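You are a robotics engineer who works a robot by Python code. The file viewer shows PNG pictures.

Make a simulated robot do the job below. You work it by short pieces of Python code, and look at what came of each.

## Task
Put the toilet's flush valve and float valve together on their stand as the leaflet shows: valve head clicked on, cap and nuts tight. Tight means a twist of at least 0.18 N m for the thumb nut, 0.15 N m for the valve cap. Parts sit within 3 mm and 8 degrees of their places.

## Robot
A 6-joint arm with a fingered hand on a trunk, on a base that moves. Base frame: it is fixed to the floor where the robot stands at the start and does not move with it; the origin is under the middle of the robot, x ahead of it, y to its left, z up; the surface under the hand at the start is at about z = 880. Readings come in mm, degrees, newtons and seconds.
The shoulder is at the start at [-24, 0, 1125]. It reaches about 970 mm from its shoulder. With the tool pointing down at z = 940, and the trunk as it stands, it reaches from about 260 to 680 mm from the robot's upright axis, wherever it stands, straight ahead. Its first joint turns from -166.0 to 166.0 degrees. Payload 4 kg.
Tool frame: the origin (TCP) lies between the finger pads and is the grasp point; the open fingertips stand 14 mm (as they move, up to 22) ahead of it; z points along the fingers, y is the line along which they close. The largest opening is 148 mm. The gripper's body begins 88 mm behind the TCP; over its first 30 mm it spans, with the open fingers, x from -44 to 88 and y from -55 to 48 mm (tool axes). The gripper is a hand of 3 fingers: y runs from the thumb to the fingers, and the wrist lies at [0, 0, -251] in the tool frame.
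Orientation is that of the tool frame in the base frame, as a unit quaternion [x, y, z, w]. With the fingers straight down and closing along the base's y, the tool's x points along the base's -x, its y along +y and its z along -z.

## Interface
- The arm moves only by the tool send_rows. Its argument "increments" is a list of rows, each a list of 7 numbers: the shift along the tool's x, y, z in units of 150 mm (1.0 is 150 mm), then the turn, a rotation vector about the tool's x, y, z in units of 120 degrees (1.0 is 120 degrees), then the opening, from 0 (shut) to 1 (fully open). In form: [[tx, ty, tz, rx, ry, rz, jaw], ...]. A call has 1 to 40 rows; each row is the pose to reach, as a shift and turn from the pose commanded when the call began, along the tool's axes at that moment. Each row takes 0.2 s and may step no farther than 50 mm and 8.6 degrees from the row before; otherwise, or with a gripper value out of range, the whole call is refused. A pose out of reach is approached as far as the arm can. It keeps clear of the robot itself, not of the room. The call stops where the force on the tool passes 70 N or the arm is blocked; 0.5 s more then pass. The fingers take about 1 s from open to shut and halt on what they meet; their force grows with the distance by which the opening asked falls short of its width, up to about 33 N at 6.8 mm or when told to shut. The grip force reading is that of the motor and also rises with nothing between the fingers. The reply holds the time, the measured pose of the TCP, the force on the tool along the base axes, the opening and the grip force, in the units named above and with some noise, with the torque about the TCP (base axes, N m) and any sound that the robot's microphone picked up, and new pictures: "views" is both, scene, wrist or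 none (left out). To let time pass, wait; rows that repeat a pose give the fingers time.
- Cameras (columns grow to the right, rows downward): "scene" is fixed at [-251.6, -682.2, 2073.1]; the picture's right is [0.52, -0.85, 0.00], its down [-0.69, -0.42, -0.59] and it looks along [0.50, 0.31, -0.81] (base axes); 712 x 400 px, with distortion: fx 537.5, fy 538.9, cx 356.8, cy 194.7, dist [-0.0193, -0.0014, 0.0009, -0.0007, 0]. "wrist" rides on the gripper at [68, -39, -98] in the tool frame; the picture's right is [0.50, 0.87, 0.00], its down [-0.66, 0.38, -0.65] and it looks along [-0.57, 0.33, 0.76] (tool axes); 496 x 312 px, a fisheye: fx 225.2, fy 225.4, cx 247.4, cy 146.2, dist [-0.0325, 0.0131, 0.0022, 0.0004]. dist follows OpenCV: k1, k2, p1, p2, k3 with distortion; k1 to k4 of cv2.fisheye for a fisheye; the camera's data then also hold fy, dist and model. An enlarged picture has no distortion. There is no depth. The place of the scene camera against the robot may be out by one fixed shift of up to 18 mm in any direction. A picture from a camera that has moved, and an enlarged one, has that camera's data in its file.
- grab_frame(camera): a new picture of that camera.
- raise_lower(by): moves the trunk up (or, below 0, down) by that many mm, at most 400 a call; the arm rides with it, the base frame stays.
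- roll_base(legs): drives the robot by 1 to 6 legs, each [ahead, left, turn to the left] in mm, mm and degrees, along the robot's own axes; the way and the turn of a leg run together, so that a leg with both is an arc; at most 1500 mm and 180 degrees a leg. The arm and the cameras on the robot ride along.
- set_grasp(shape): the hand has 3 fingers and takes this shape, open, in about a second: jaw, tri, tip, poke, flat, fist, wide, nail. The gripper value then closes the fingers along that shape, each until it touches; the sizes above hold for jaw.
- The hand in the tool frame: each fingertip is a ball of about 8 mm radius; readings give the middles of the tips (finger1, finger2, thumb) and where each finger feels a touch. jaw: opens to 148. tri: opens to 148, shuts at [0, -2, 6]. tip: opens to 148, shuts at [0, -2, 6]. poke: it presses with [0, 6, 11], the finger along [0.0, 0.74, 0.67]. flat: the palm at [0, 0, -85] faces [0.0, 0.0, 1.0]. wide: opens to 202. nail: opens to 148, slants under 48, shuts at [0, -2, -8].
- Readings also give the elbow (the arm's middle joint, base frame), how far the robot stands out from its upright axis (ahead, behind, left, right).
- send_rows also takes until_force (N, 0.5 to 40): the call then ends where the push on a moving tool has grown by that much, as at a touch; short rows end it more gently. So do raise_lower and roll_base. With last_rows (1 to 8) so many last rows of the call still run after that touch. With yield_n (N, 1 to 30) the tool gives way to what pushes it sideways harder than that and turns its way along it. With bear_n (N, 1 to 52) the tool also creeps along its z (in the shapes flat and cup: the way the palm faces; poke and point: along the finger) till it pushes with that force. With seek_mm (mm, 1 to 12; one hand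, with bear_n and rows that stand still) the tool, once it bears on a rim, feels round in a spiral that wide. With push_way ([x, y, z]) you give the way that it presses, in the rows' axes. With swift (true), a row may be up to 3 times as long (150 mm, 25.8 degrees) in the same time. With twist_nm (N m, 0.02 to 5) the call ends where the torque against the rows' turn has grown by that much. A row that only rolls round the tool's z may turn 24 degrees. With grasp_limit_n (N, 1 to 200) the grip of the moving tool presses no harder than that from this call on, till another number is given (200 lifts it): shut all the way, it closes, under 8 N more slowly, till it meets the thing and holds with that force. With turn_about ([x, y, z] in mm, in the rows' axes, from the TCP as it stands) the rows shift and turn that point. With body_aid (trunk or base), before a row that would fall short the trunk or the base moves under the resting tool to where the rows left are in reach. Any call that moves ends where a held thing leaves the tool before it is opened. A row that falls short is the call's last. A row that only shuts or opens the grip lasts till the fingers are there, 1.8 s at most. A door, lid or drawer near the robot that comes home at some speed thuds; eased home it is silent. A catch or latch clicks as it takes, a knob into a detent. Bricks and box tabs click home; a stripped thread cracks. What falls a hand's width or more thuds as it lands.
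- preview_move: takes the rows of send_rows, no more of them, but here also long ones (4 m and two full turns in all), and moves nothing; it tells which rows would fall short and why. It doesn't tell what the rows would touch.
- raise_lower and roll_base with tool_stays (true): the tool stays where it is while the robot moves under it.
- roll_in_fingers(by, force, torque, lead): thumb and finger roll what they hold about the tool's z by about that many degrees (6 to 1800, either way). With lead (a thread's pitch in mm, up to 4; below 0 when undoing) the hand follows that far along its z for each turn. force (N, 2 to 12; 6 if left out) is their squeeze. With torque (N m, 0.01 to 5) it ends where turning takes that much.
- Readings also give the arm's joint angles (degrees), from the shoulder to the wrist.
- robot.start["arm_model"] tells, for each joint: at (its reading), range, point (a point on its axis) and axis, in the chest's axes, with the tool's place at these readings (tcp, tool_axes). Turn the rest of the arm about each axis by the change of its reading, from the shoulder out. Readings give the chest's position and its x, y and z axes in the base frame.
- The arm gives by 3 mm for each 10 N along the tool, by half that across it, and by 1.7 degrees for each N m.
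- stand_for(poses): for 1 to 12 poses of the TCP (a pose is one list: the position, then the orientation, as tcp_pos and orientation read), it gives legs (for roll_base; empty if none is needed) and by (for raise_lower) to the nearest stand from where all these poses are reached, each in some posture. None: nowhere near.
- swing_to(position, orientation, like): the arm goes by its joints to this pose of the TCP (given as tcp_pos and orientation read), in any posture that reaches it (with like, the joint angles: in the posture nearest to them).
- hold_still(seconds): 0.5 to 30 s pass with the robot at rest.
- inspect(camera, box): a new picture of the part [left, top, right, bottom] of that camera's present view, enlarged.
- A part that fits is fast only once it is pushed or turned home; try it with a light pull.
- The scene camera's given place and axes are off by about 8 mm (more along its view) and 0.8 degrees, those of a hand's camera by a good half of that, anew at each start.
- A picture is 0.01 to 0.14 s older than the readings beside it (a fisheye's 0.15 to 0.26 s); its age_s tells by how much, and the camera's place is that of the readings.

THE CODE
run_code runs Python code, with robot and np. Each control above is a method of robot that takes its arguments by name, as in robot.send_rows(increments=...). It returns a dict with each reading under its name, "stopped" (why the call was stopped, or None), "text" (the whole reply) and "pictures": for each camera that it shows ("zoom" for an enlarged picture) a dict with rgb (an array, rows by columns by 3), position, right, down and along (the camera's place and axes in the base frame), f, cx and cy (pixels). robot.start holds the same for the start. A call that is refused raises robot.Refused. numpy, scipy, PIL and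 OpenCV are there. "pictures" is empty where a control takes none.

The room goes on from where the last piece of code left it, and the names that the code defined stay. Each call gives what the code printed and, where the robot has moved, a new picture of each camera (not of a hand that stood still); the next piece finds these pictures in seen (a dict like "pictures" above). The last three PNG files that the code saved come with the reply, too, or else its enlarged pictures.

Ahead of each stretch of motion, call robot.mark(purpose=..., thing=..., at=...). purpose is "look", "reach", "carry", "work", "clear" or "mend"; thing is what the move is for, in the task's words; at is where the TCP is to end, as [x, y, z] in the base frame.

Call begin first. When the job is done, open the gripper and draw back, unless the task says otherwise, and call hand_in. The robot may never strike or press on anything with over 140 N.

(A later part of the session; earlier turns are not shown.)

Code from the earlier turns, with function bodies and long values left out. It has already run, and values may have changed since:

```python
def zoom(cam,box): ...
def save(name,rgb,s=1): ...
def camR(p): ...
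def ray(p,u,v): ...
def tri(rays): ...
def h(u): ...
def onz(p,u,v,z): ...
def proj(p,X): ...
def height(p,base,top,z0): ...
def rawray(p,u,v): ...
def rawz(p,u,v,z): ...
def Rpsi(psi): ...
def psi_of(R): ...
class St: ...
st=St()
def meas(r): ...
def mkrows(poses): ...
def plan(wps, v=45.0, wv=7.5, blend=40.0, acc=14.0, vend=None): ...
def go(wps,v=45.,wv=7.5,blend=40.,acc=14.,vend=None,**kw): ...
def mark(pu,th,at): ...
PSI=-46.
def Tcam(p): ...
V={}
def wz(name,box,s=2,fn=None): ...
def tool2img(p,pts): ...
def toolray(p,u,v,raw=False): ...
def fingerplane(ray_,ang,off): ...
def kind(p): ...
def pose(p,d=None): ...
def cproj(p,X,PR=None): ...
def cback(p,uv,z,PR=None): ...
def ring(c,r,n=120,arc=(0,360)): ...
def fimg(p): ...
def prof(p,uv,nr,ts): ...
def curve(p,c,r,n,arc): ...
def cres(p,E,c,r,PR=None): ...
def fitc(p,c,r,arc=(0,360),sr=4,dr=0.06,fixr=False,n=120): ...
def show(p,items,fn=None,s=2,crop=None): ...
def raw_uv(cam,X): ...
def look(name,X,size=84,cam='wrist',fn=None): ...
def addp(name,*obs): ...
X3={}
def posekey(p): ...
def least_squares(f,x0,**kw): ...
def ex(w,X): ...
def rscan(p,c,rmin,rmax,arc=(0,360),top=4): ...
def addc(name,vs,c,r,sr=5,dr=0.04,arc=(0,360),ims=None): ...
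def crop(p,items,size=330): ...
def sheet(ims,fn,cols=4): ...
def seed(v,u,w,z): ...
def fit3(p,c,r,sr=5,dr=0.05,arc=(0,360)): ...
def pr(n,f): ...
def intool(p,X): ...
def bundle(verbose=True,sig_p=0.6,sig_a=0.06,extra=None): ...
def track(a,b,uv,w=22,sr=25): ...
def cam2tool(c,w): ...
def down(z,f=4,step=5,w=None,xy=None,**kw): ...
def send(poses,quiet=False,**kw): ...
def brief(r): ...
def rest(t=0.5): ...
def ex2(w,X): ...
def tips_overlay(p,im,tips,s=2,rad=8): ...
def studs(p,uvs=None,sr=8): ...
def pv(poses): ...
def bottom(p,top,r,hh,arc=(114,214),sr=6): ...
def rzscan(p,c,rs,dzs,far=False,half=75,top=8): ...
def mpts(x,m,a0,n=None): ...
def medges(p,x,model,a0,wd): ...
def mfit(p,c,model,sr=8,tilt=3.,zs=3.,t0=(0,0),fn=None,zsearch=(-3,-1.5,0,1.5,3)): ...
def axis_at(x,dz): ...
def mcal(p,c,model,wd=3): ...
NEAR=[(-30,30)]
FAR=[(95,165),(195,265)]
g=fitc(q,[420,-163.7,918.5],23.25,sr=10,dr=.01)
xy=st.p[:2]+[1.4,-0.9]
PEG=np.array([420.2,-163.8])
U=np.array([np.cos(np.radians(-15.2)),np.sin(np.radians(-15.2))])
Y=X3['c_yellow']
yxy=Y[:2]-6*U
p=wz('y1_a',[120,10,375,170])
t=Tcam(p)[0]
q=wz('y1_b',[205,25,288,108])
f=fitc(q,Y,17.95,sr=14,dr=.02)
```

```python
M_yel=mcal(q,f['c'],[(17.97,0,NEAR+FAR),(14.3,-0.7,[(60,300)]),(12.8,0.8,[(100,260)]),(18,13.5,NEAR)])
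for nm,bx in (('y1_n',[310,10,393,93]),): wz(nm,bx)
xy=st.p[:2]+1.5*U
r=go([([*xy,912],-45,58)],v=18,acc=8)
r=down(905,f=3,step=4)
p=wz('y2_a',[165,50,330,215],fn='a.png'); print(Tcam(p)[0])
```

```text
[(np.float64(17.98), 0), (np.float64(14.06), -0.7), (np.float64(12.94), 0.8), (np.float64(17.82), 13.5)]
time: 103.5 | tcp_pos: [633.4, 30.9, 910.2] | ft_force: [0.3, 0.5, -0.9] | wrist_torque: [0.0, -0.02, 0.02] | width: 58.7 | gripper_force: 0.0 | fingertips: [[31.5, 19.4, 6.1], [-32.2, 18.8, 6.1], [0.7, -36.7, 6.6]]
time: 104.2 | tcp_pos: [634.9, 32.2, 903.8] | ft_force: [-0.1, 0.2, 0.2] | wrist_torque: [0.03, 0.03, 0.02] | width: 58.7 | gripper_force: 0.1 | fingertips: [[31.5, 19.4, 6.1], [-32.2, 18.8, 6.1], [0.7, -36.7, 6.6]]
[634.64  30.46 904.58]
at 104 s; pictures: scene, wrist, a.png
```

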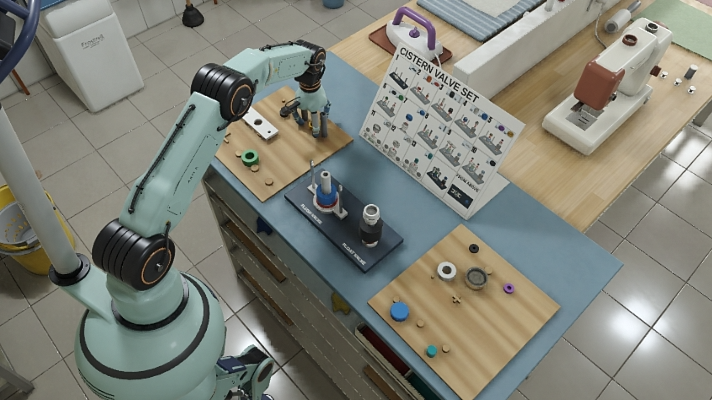

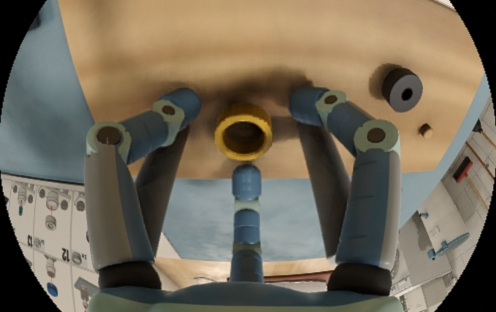

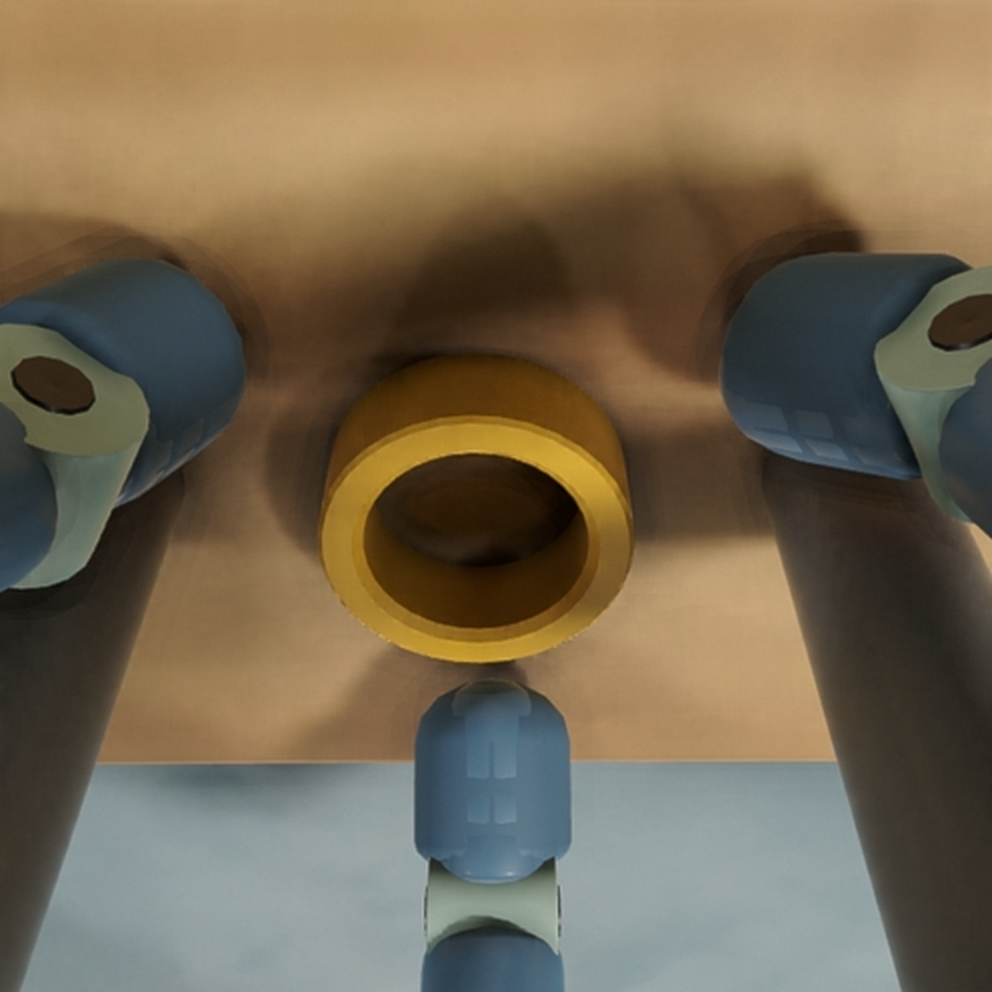

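```python
r=send([(st.p,st.R,48),(st.p,st.R,40),(st.p,st.R,0)],grasp_limit_n=12)
if 28<r['width']<38:
    mark('carry','yellow ring',[*PEG,970])
    a=st.p[:2]-3*U
    r=go([([*a,1030],-45,0),([480,-100,1075],PSI,0),([*PEG,1075],PSI,0)],blend=[25,40])
    rest()
    p=wz('y3_a',[175,40,320,185]); t=Tcam(p)[0]; print(t)
    x=mfit(p,t+[0,0,-4],M_yel,sr=16,fn='a.png'); print(intool(p,x[:3]),axis_at(x,14))
    q=wz('y3_b',[205,35,288,118]); g=fitc(q,[*t[:2],1016.6],6.7,sr=14,dr=.02); pr('tube',g); show(q,[g],'b.png')
    look('S_sp',[638,28,930],60,cam='scene',fn='c.png')
```

```text
time: 106.1 | tcp_pos: [634.7, 32.3, 903.8] | ft_force: [1.0, 1.0, 0.5] | mean force: [0.0, -0.11, 0.02] | wrist_torque: [-0.06, -0.04, 0.03] | width: 36.5 | gripper_force: 8.4 | fingertips: [[19.1, 10.8, 4.0], [-19.3, 10.2, 3.7], [0.5, -24.4, 5.2]] | touch: [[14.4, 8.6, 4.2], [-16.1, 6.7, 4.1], [-1.3, -19.8, 4.9]]
time: 109.0 | tcp_pos: [419.4, -163.8, 1074.6] | ft_force: [0.6, 0.1, 0.5] | wrist_torque: [-0.01, -0.02, 0.0] | width: 35.5 | gripper_force: 12.3 | fingertips: [[19.1, 10.8, 4.0], [-19.7, 11.0, 5.1], [-0.2, -24.1, 4.9]] | touch: [[13.7, 8.0, 4.1], [-16.0, 7.1, 5.0], [-1.1, -18.6, 5.2]]
time: 109.5 | tcp_pos: [419.7, -163.4, 1074.7] | ft_force: [-0.1, -0.7, -0.1] | mean force: [-0.06, -0.37, -0.25] | wrist_torque: [-0.01, -0.01, 0.0] | width: 35.5 | gripper_force: 11.7 | fingertips: [[19.1, 10.8, 4.0], [-19.7, 11.0, 5.1], [-0.2, -24.1, 4.9]] | touch: [[14.0, 7.9, 4.4], [-15.3, 7.1, 4.7], [-0.8, -18.9, 5.0]]
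[ 419.98 -166.49 1073.34]
mfit [ 419.39 -167.14 1068.96] tilt [ 0.26 -0.43] inl 215/225
[-0.07 -0.87  4.38] [ 419.5  -167.08 1054.96]
tube [ 420.48 -165.07 1016.6 ] r 6.68 n 82 rms 0.19
at 110 s; pictures: scene, wrist, a.png, b.png, c.png
```

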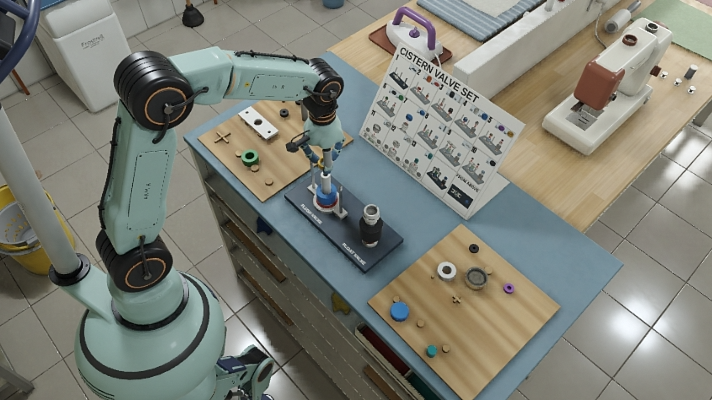

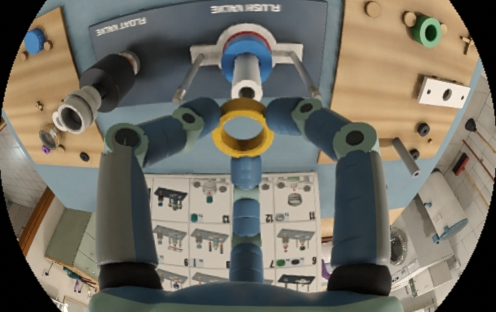

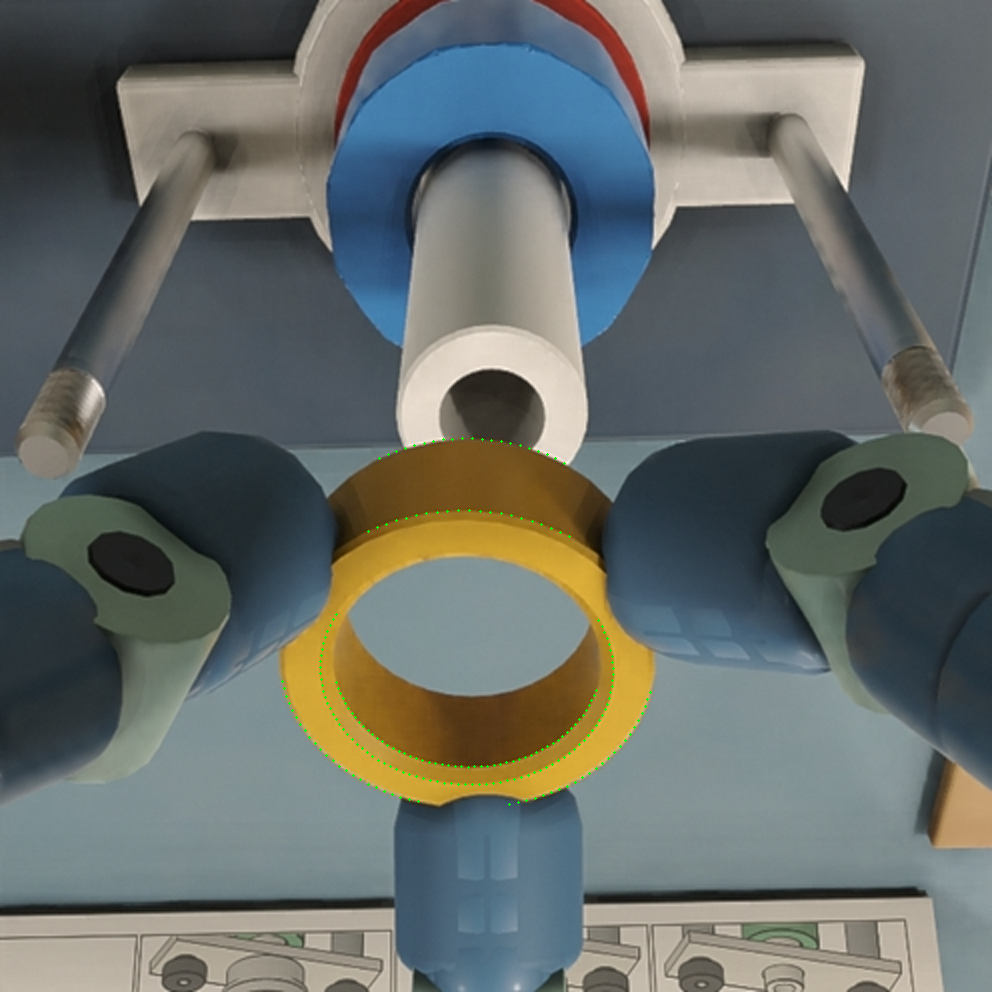

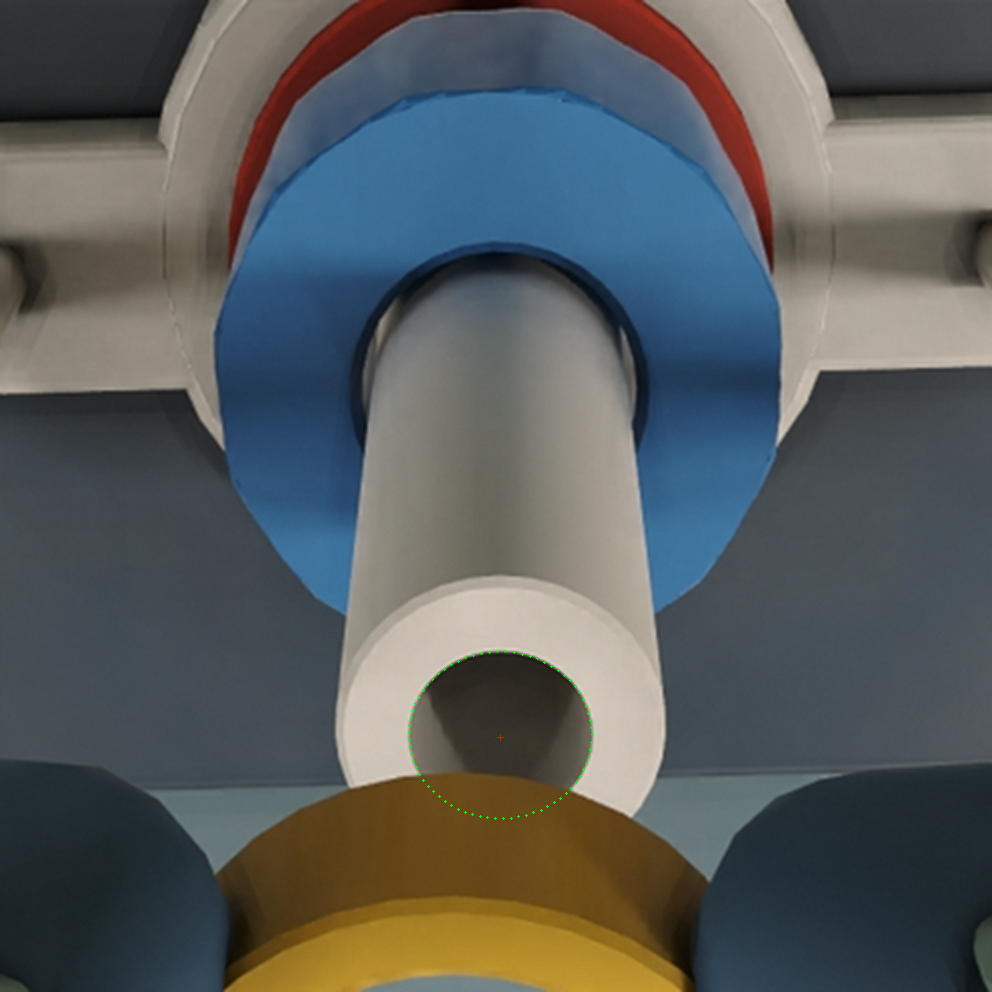

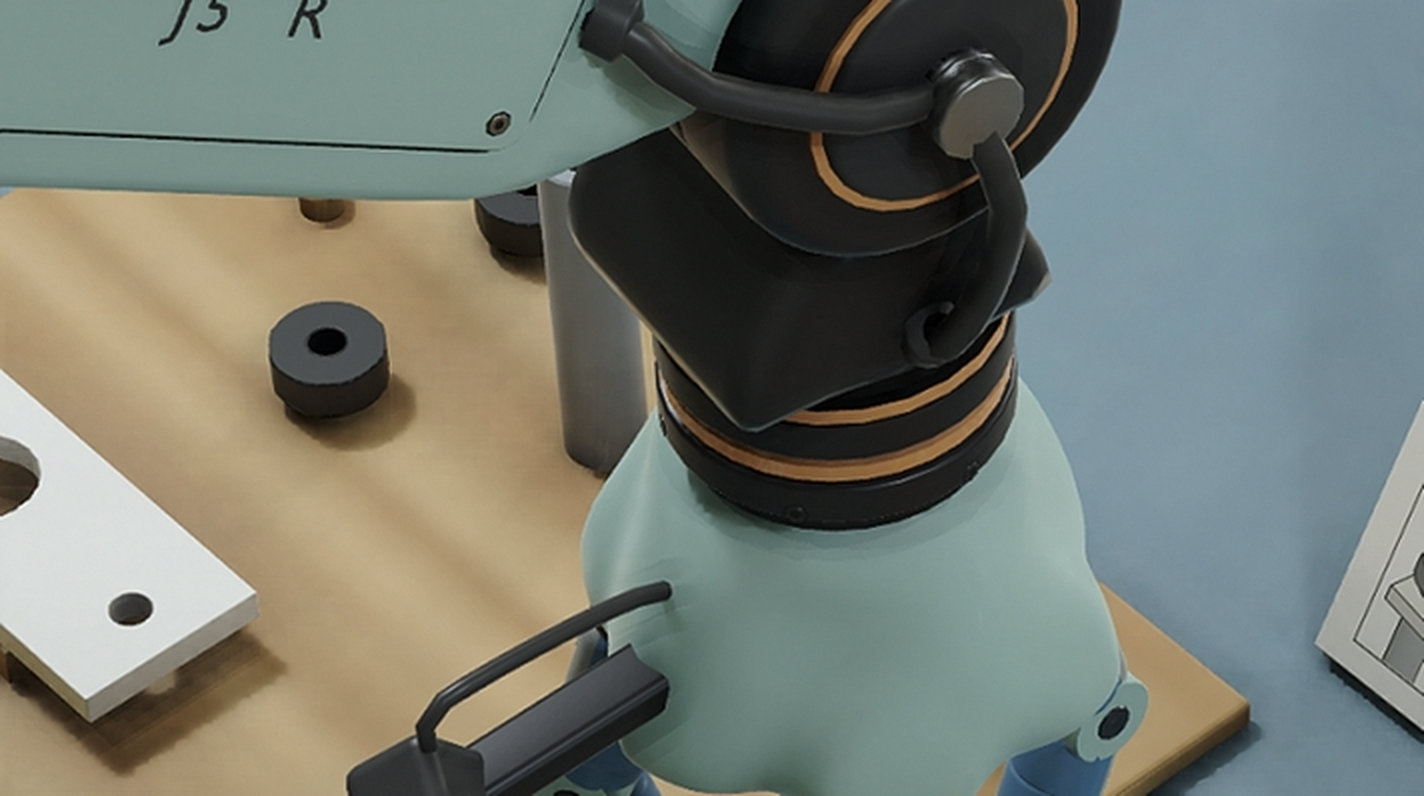

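```python
xy=st.p[:2]+g['c'][:2]-axis_at(x,14)[:2]
r=go([([*xy,1043],PSI,0)],v=20,acc=10)
r=down(965,f=5,step=5); print(st.p)
p=wz('y4_a',[175,40,320,185],fn='a.png')
```

```text
time: 110.5 | tcp_pos: [421.5, -161.3, 1041.9] | ft_force: [0.2, 0.4, -0.4] | wrist_torque: [-0.03, 0.01, -0.03] | width: 35.5 | gripper_force: 11.6 | fingertips: [[19.1, 10.8, 4.0], [-19.7, 11.0, 5.1], [-0.2, -24.1, 4.9]] | touch: [[13.9, 7.9, 4.1], [-16.2, 6.9, 5.1], [-1.2, -19.1, 4.4]]
time: 114.4 | tcp_pos: [420.4, -160.9, 970.0] | ft_force: [-1.0, -0.1, 2.0] | wrist_torque: [-0.01, 0.03, -0.02] | width: 36.2 | gripper_force: 12.3 | fingertips: [[19.3, 10.2, 4.6], [-19.2, 9.5, 2.9], [0.6, -25.4, 5.2]] | touch: [[14.2, 6.3, 4.8], [-16.7, 5.8, 3.5], [-1.4, -20.2, 5.2]] | stopped in row 16: the force on the tool changed by as much as was asked; the commanded pose now lies on the row's line, as far along as the tool got
[ 421.19 -161.79  970.  ]
at 114 s; pictures: scene, wrist, a.png
```

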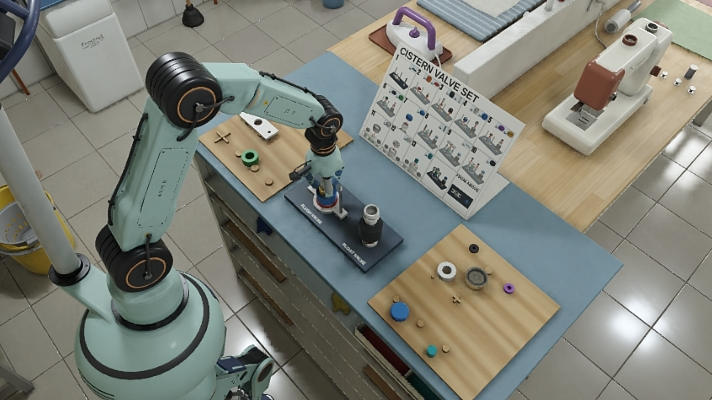

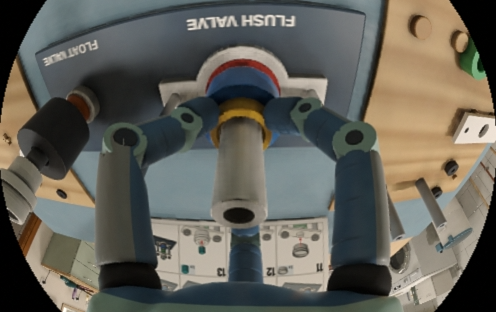

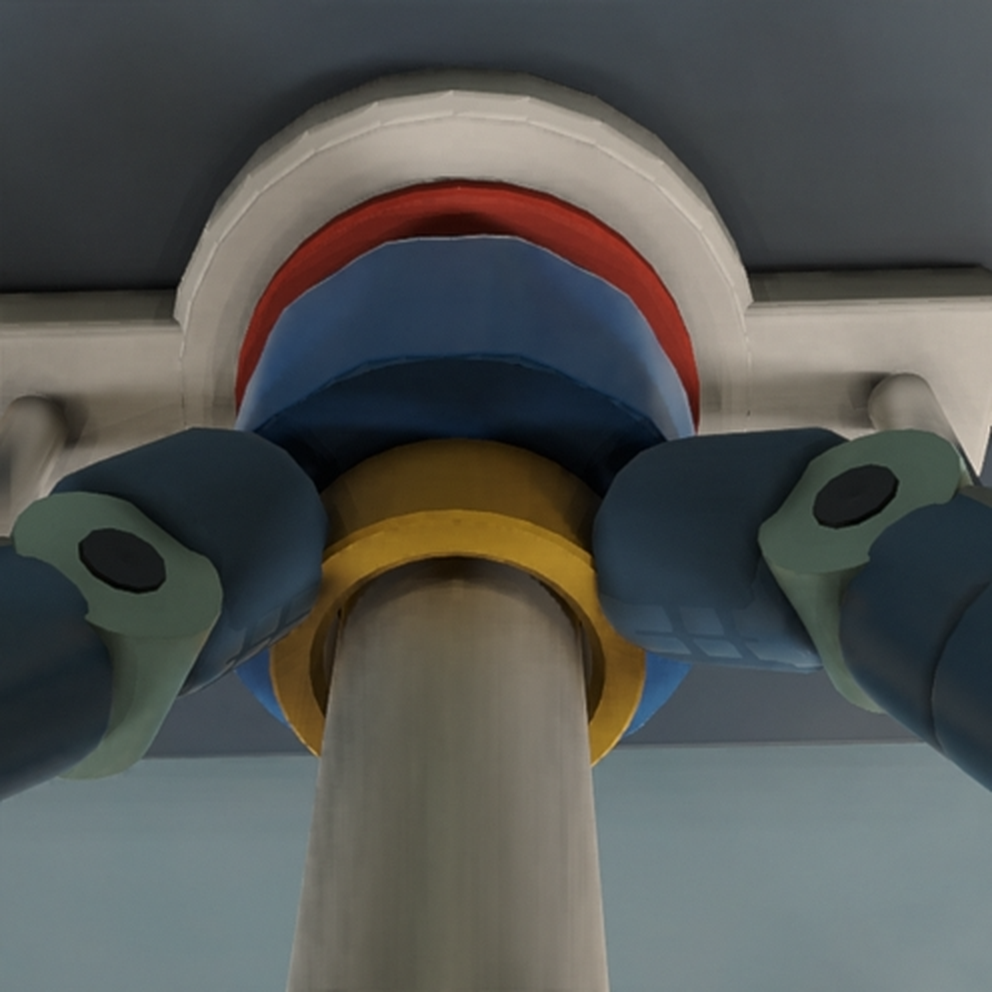

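```python
mark('clear','yellow ring',[*st.p[:2],1090])
r=send([(st.p+[0,0,0.5],st.R,50)],quiet=True)
r=go([([*st.p[:2],1092],PSI,46)],quiet=True)
Pu=X3['purple']
mark('reach','purple insert',[Pu[0],Pu[1],903])
before=st.last
r=robot.roll_base(legs=[[-78,-269,0]]); print(r['text']); st.last=r
st.p,Rm=meas(r); st.R=Rpsi(psi_of(Rm)); print(psi_of(Rm))
look('S_y',[420,-164,960],60,cam='scene',fn='a.png')
```

```text
time: 120.3
tcp_pos: [341.1, -429.3, 1090.1]
orientation: [0.39, 0.921, 0.001, 0.0]
ft_force: [-0.4, -0.2, 0.3]
wrist_torque: [-0.01, 0.01, 0.02]
width: 46.7
gripper_force: 0.0
shape: jaw
fingertips: [[26.6, 16.2, 5.8], [-27.6, 16.1, 6.2], [-0.9, -31.3, 6.2]]
joint angles: [21.3, 10.6, 0.0, 100.3, 3.3, 62.0, -66.7]
elbow: [42.1, -308.5, 1471.1]
trunk travel left (down, up): [-275.0, 42.0]
robot x, y, heading: [-80.0, -270.4, -0.0]
stands out: [491.0, 278.0, 354.0, 260.0]
chest position: [-133.6, -269.6, 1130.1]
chest axes: [[0.9912, 0.0001, -0.1322], [0.0, 1.0, 0.0003], [0.1322, -0.0003, 0.9912]]
-45.90072602025356
at 120 s; pictures: scene, wrist, a.png
```

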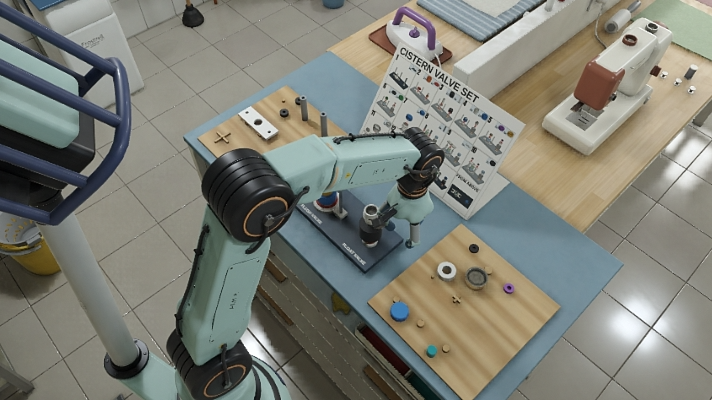

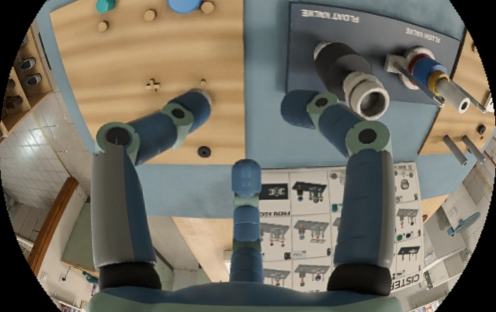

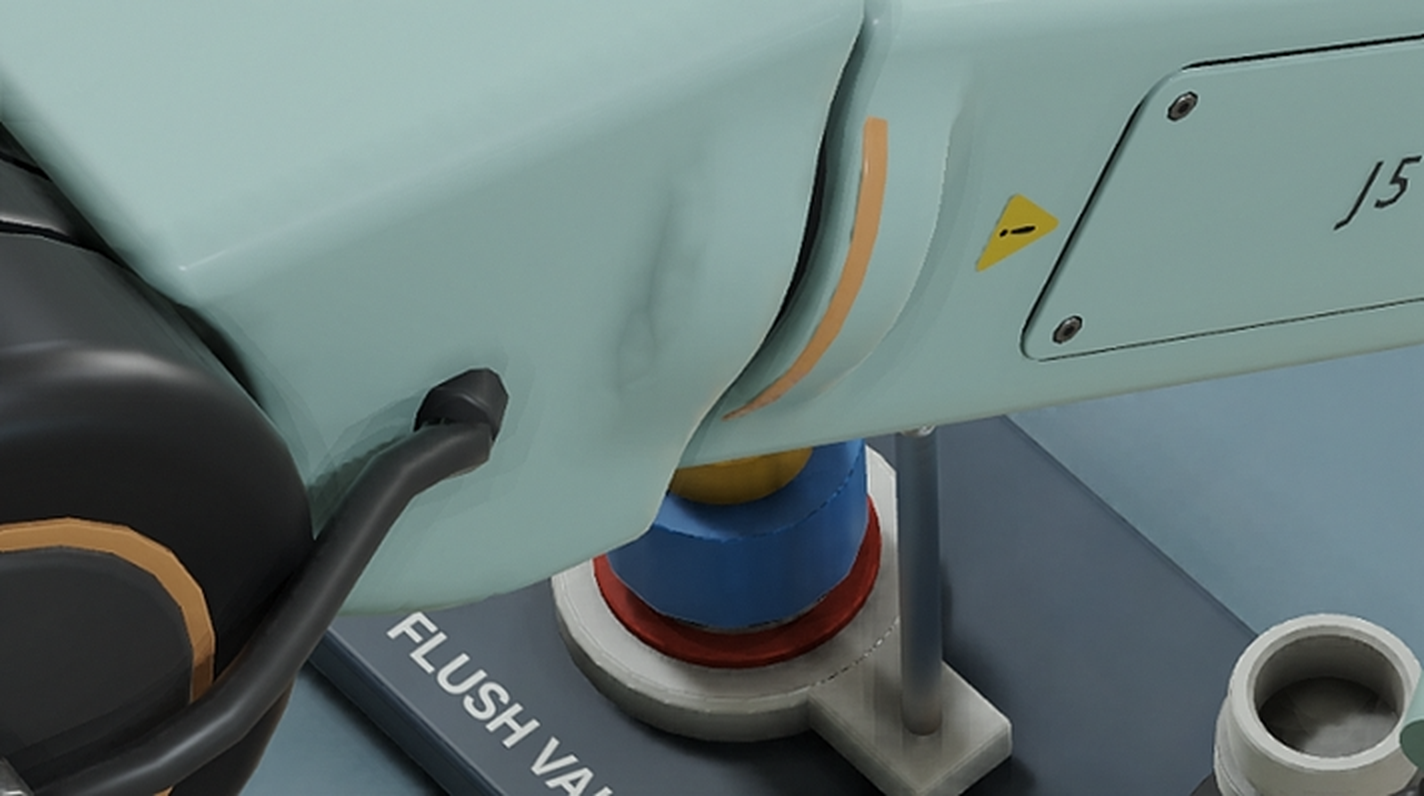

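```python
P2=-75.
r=go([([430,-640,1000],P2,44),([Pu[0],Pu[1],975],P2,42),([Pu[0],Pu[1],945],P2,42)],blend=[30,15])
rest()
p=wz('u1_a',[205,55,288,138]); t=Tcam(p)[0]; print(t)
f=fitc(p,Pu,5.5,sr=20,dr=.06); pr('purple',f); print(rscan(p,f['c'],3,14)); show(p,[f],'a.png')
wz('u1_b',[300,20,460,180],fn='b.png')
```

```text
time: 122.7 | tcp_pos: [444.3, -675.0, 944.3] | ft_force: [0.0, 0.2, 0.3] | wrist_torque: [-0.02, -0.04, 0.03] | width: 43.1 | gripper_force: 0.0 | fingertips: [[25.2, 15.7, 5.7], [-25.6, 15.5, 4.6], [0.1, -29.4, 6.3]]
time: 123.2 | tcp_pos: [444.2, -675.0, 944.5] | ft_force: [-0.9, 1.0, 0.2] | mean force: [0.24, -0.11, 0.04] | wrist_torque: [0.01, 0.0, 0.0] | width: 43.1 | gripper_force: 0.0 | fingertips: [[25.2, 15.7, 5.7], [-25.6, 15.5, 4.6], [0.1, -29.4, 6.3]]
[ 444.23 -677.72  944.3 ]
purple [ 446.51 -676.97  896.75] r 5.80 n 58 rms 0.33
[(4.0, 9.3), (5.85, 16.2), (12.1, 9.7), (12.75, 5.8)]
at 123 s; pictures: scene, wrist, a.png, b.png
```

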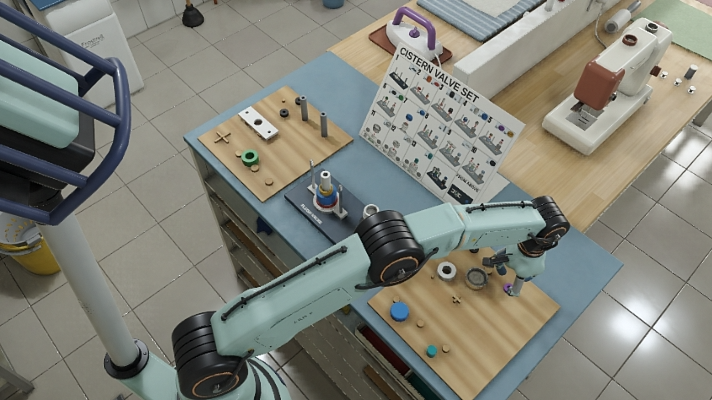

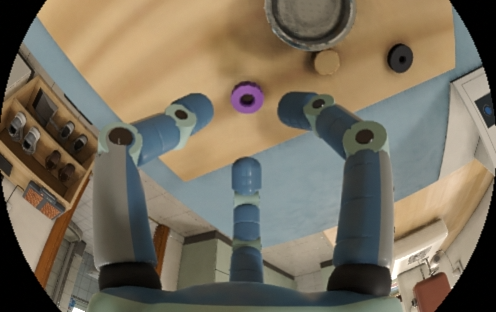

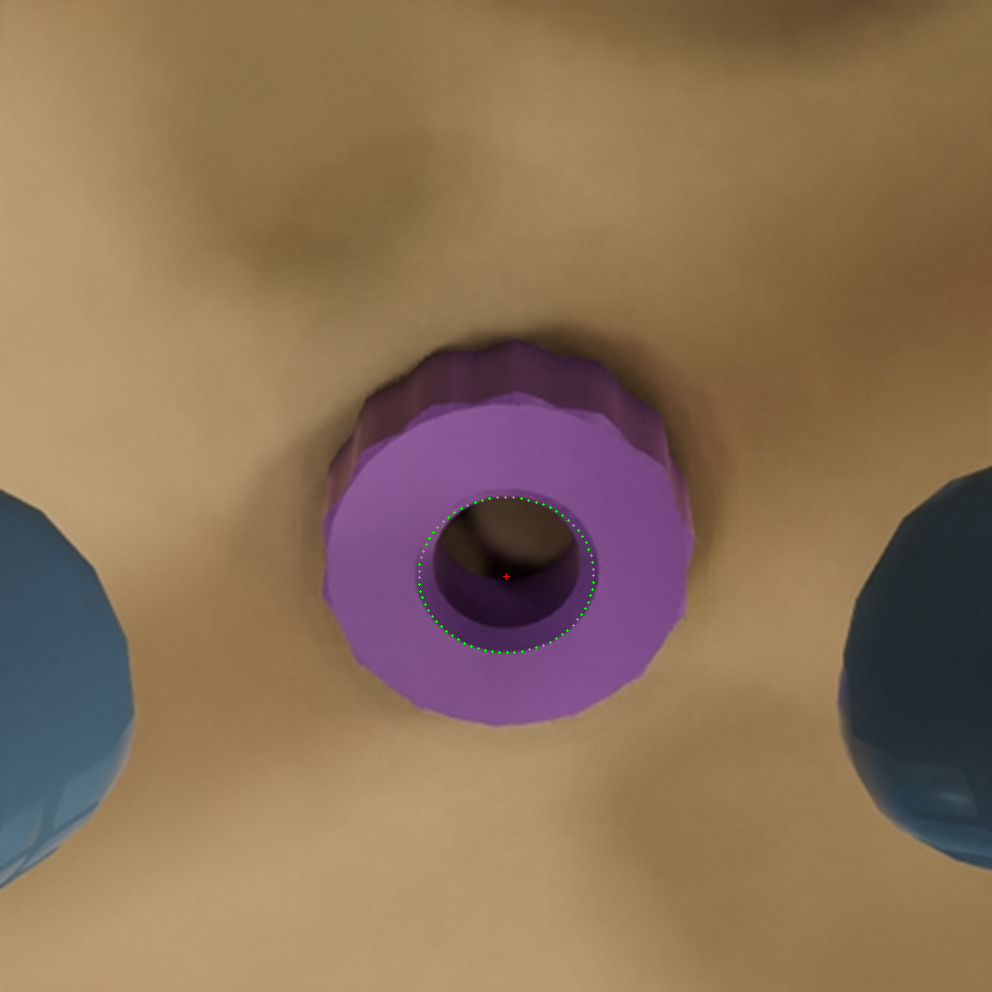

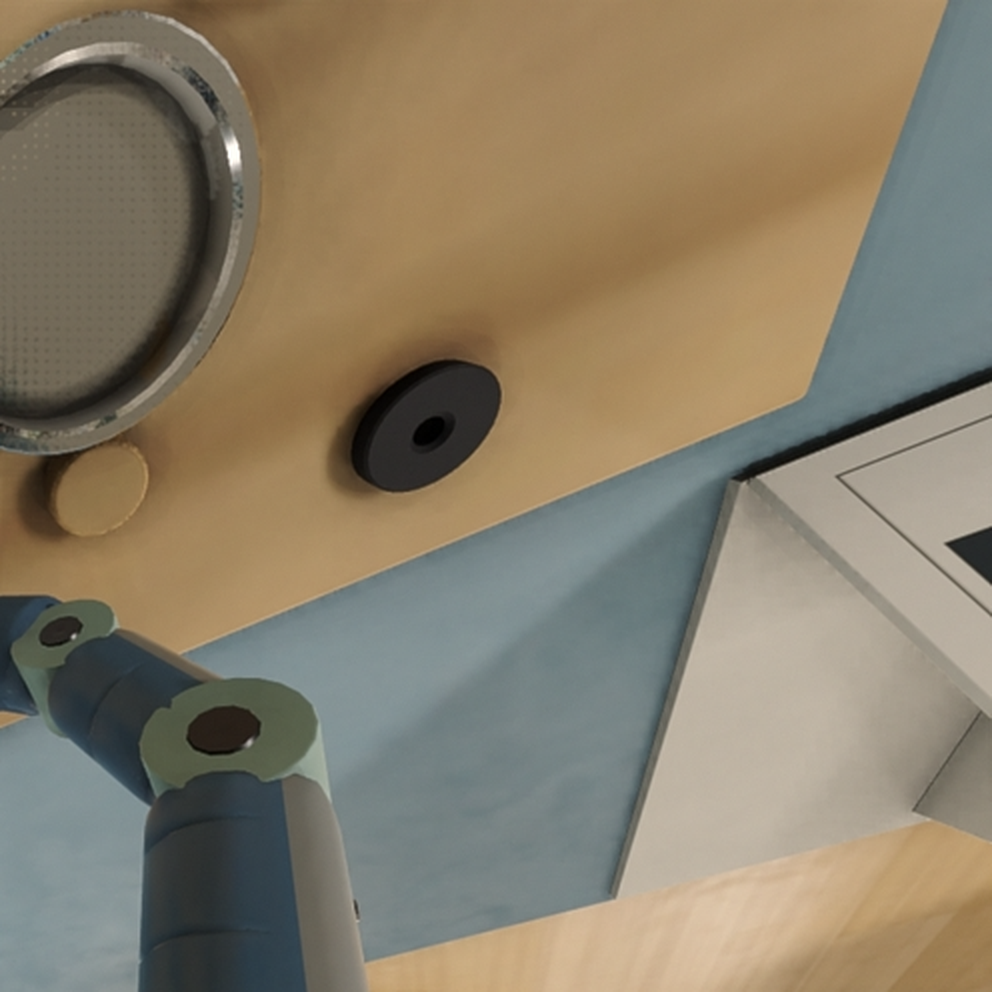

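```python
xy=st.p[:2]+f['c'][:2]-t[:2]
r=go([([*xy,910],P2,40)],v=20,acc=10)
r=down(898,f=2.5,step=4)
p=wz('u2_a',[205,85,288,168]); t=Tcam(p)[0]; print(t,st.p)
g=fitc(p,[*t[:2],896.75],12.2,sr=20,dr=.04); pr('purple',g); show(p,[g],'a.png')
```

```text
time: 124.3 | tcp_pos: [446.2, -675.1, 911.1] | ft_force: [0.1, -0.1, 0.1] | wrist_torque: [-0.01, 0.04, 0.0] | width: 38.7 | gripper_force: 0.1 | fingertips: [[24.0, 13.9, 5.7], [-24.2, 14.1, 6.1], [0.4, -28.1, 4.9]]
time: 125.5 | tcp_pos: [448.2, -674.2, 903.8] | ft_force: [0.0, 0.0, 1.4] | wrist_torque: [0.02, 0.0, 0.01] | width: 40.3 | gripper_force: 0.1 | fingertips: [[24.3, 13.5, 6.6], [-24.2, 14.1, 6.1], [0.4, -28.1, 4.9]] | touch: [[24.6, 11.6, 15.2], -, -] | stopped in row 3: the force on the tool changed by as much as was asked; the commanded pose now lies on the row's line, as far along as the tool got
[ 448.27 -674.15  902.97] [ 447.26 -674.62  903.8 ]
purple [ 447.49 -675.36  896.75] r 11.95 n 101 rms 0.30
at 125 s; pictures: scene, wrist, a.png
```

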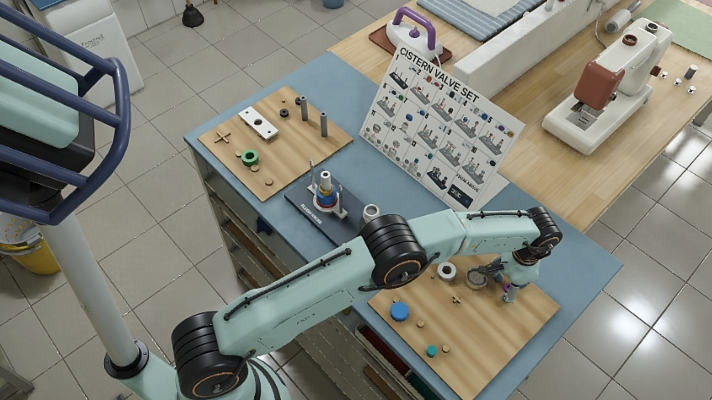

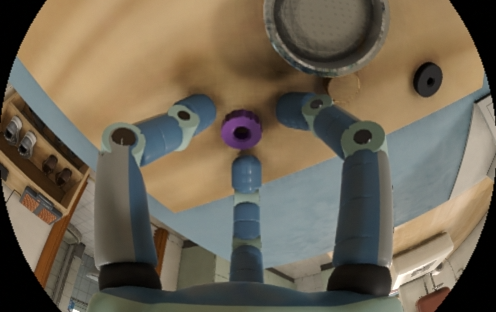

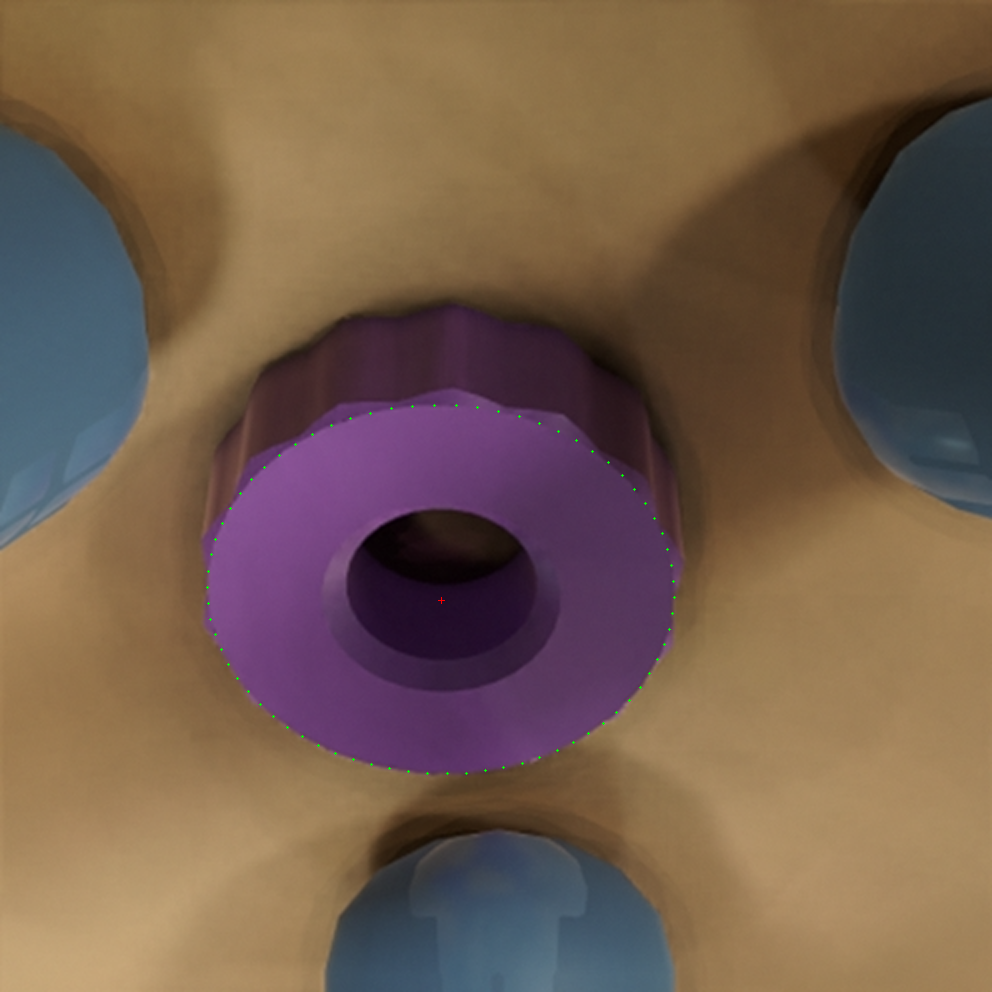

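```python
g=fitc(p,cback(p,cproj(p,g['c']),894.3)[0],12.2,sr=2,dr=.02); pr('purple',g)
M_pur=mcal(p,g['c'],[(g['r'],0,[(-27,27),(95,165),(195,265)]),(6.1,0,[(50,310)]),(4.9,1.4,[(100,260)]),(12.3,9,[(-27,27)])])
q=st.p+[-0.2,-2.7,1.0]
r=send([(q,st.R,36),(q,st.R,30),(q,st.R,0)],grasp_limit_n=7)
p=wz('u3_a',[200,80,295,175]); t=Tcam(p)[0]; x=mfit(p,t-[0,0,9.5],M_pur,sr=24,fn='a.png'); print(intool(p,x[:3]))
```

```text
purple [ 448.78 -676.78  894.3 ] r 12.23 n 99 rms 0.30
[(np.float64(12.23), 0), (np.float64(6.25), 0), (np.float64(5.14), 1.4), (np.float64(12.48), 9)]
time: 127.2 | tcp_pos: [447.4, -676.0, 904.5] | ft_force: [0.2, 0.1, 1.9] | mean force: [0.09, 0.0, 0.38] | wrist_torque: [-0.01, -0.01, 0.01] | width: 27.3 | gripper_force: 7.0 | fingertips: [[14.2, 8.5, 4.4], [-15.0, 9.0, 4.4], [0.2, -20.0, 5.2]] | touch: [[10.0, 5.1, 7.2], [-11.2, 5.1, 7.5], [0.2, -14.1, 6.8]]
mfit [ 448.18 -679.38  894.23] tilt [-0.13 -0.58] inl 197/227
[-0.78 -1.05  9.46]
at 127 s; pictures: scene, wrist, a.png
```

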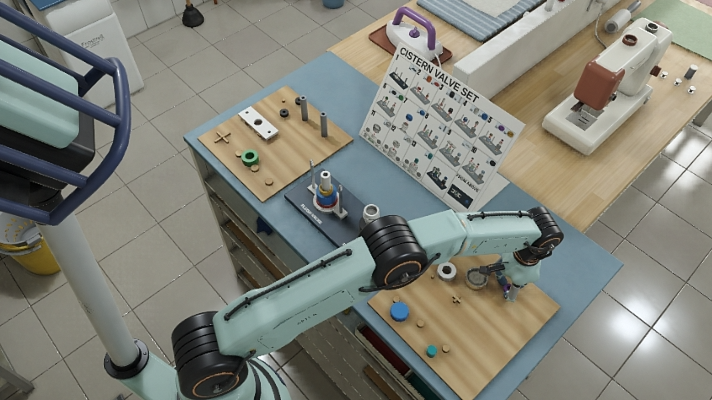

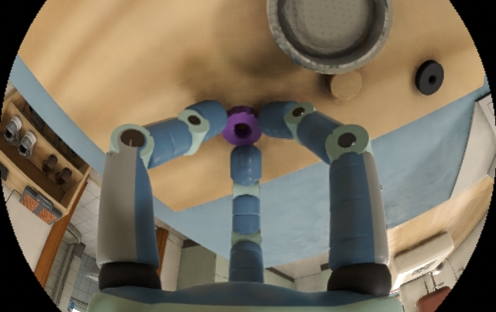

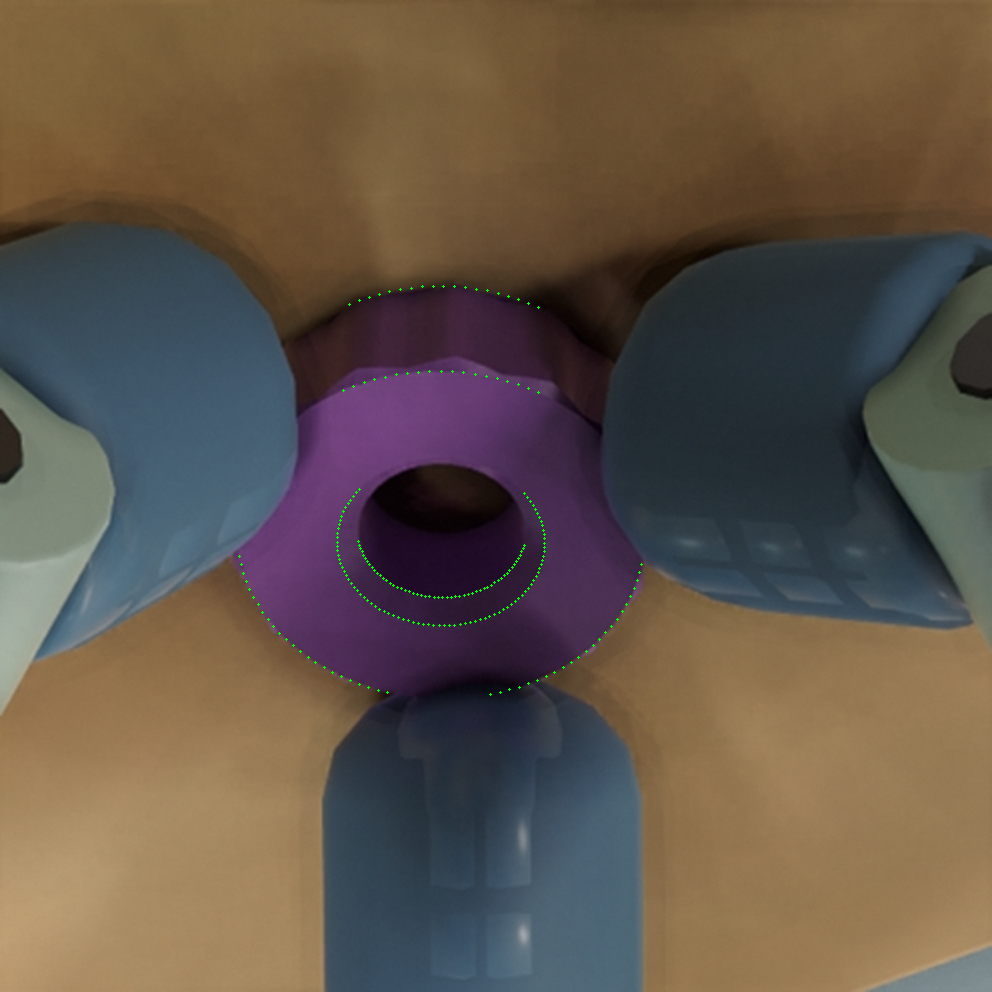

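```python
HD=np.array([378.0,-322.6])
mark('carry','purple insert',[*HD,1052])
r=go([([*st.p[:2],975],P2,0),([395,-420,1082],P2,0),([*HD,1082],P2,0)],blend=[35,50],acc=10)
rest()
p=wz('u4_a',[190,45,305,160]); t=Tcam(p)[0]; print(t)
x=mfit(p,t-[0,0,9.5],M_pur,sr=16); print(intool(p,x[:3]),axis_at(x,9))
M_h2=[(17.53,0,[(-100,100)]),(14.68,-0.7,[(-100,100)]),(20.03,13.2,[(-60,60)]),(20.2,20.8,[(-50,50)])]
y=mfit(p,[*HD,1034],M_h2,sr=16,tilt=.3,zs=1,zsearch=(-1,0,1),fn='a.png')
```

```text
time: 130.6 | tcp_pos: [380.2, -326.7, 1082.1] | ft_force: [-0.4, -0.8, -0.4] | wrist_torque: [0.01, -0.02, 0.01] | width: 11.6 | gripper_force: 0.0 | fingertips: [[10.4, 6.0, 6.3], [-11.0, 5.6, 6.8], [0.2, -15.4, 6.6]] | stopped in row 14: the held thing left the tool; the commanded pose is now the measured one
time: 131.2 | tcp_pos: [378.6, -326.0, 1082.6] | ft_force: [0.0, 0.1, 1.4] | mean force: [-0.09, 0.25, 0.33] | wrist_torque: [0.0, -0.01, -0.02] | width: 0.1 | gripper_force: 4.0 | fingertips: [[6.8, 3.8, 6.8], [-7.1, 4.0, 6.7], [-0.3, -7.6, 7.2]]
[ 379.7  -327.57 1081.71]
mfit [ 376.17 -324.32 1075.88] tilt [0.46 1.1 ] inl 37/227
[ 4.04 -2.6   5.82] [ 376.   -324.24 1066.89]
mfit [ 379.73 -322.97 1033.62] tilt [-0.47  0.79] inl 165/209
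at 131 s; pictures: scene, wrist, a.png
```

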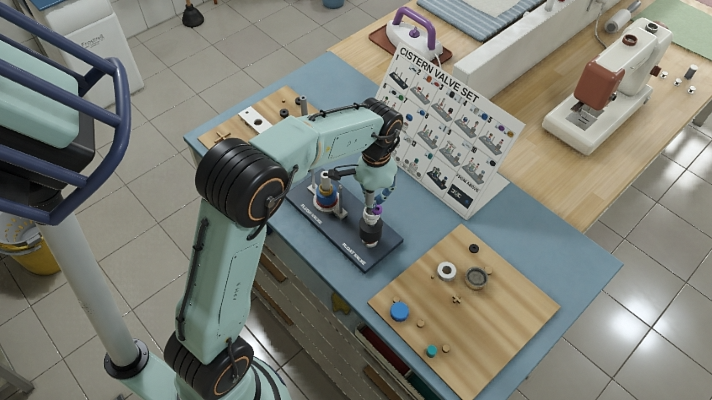

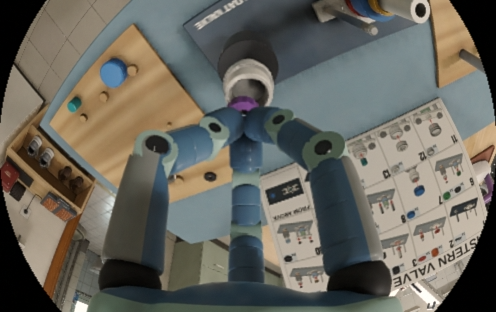

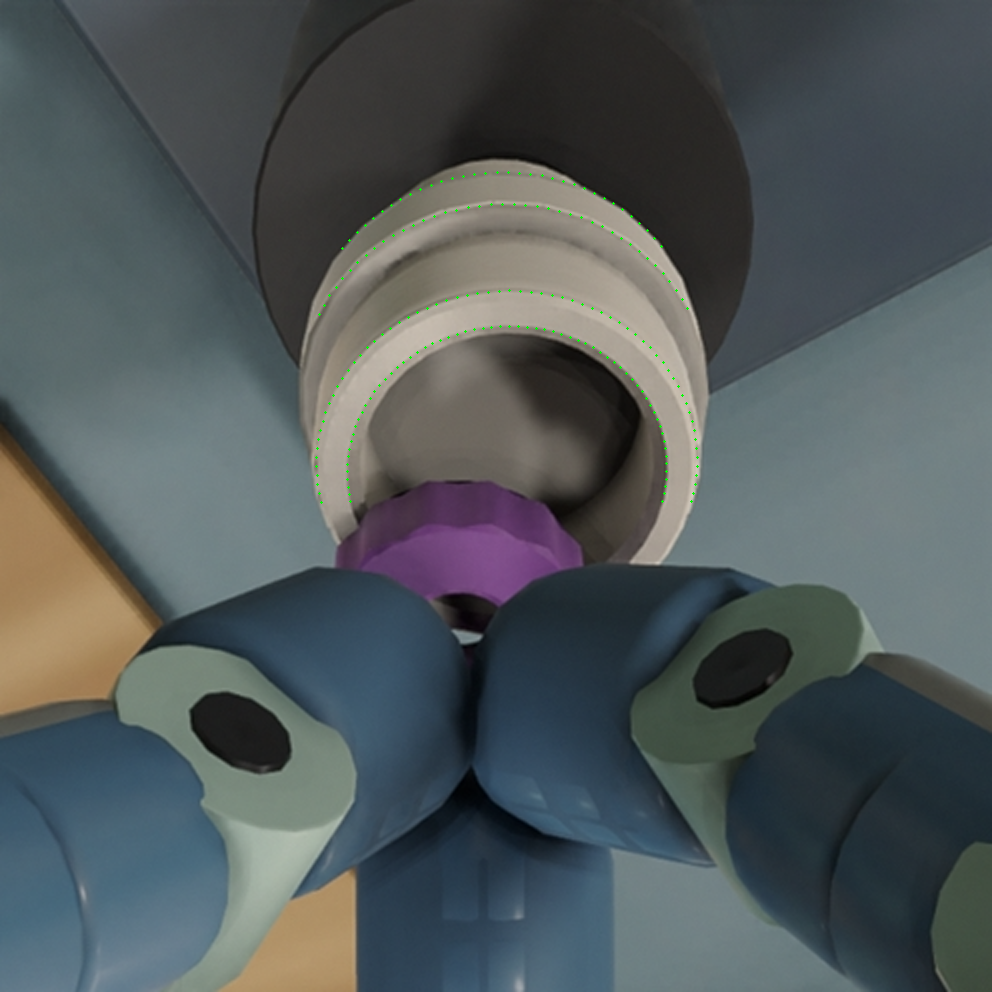

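```python
look('S_u',[382,-330,1038],40,cam='scene',fn='a.png')
wz('u5_a',[215,65,285,135],fn='b.png')
print(st.p,psi_of(st.R))
```

```text
[ 378.76 -326.95 1082.  ] -75.0
at 131 s; pictures: a.png, b.png
```

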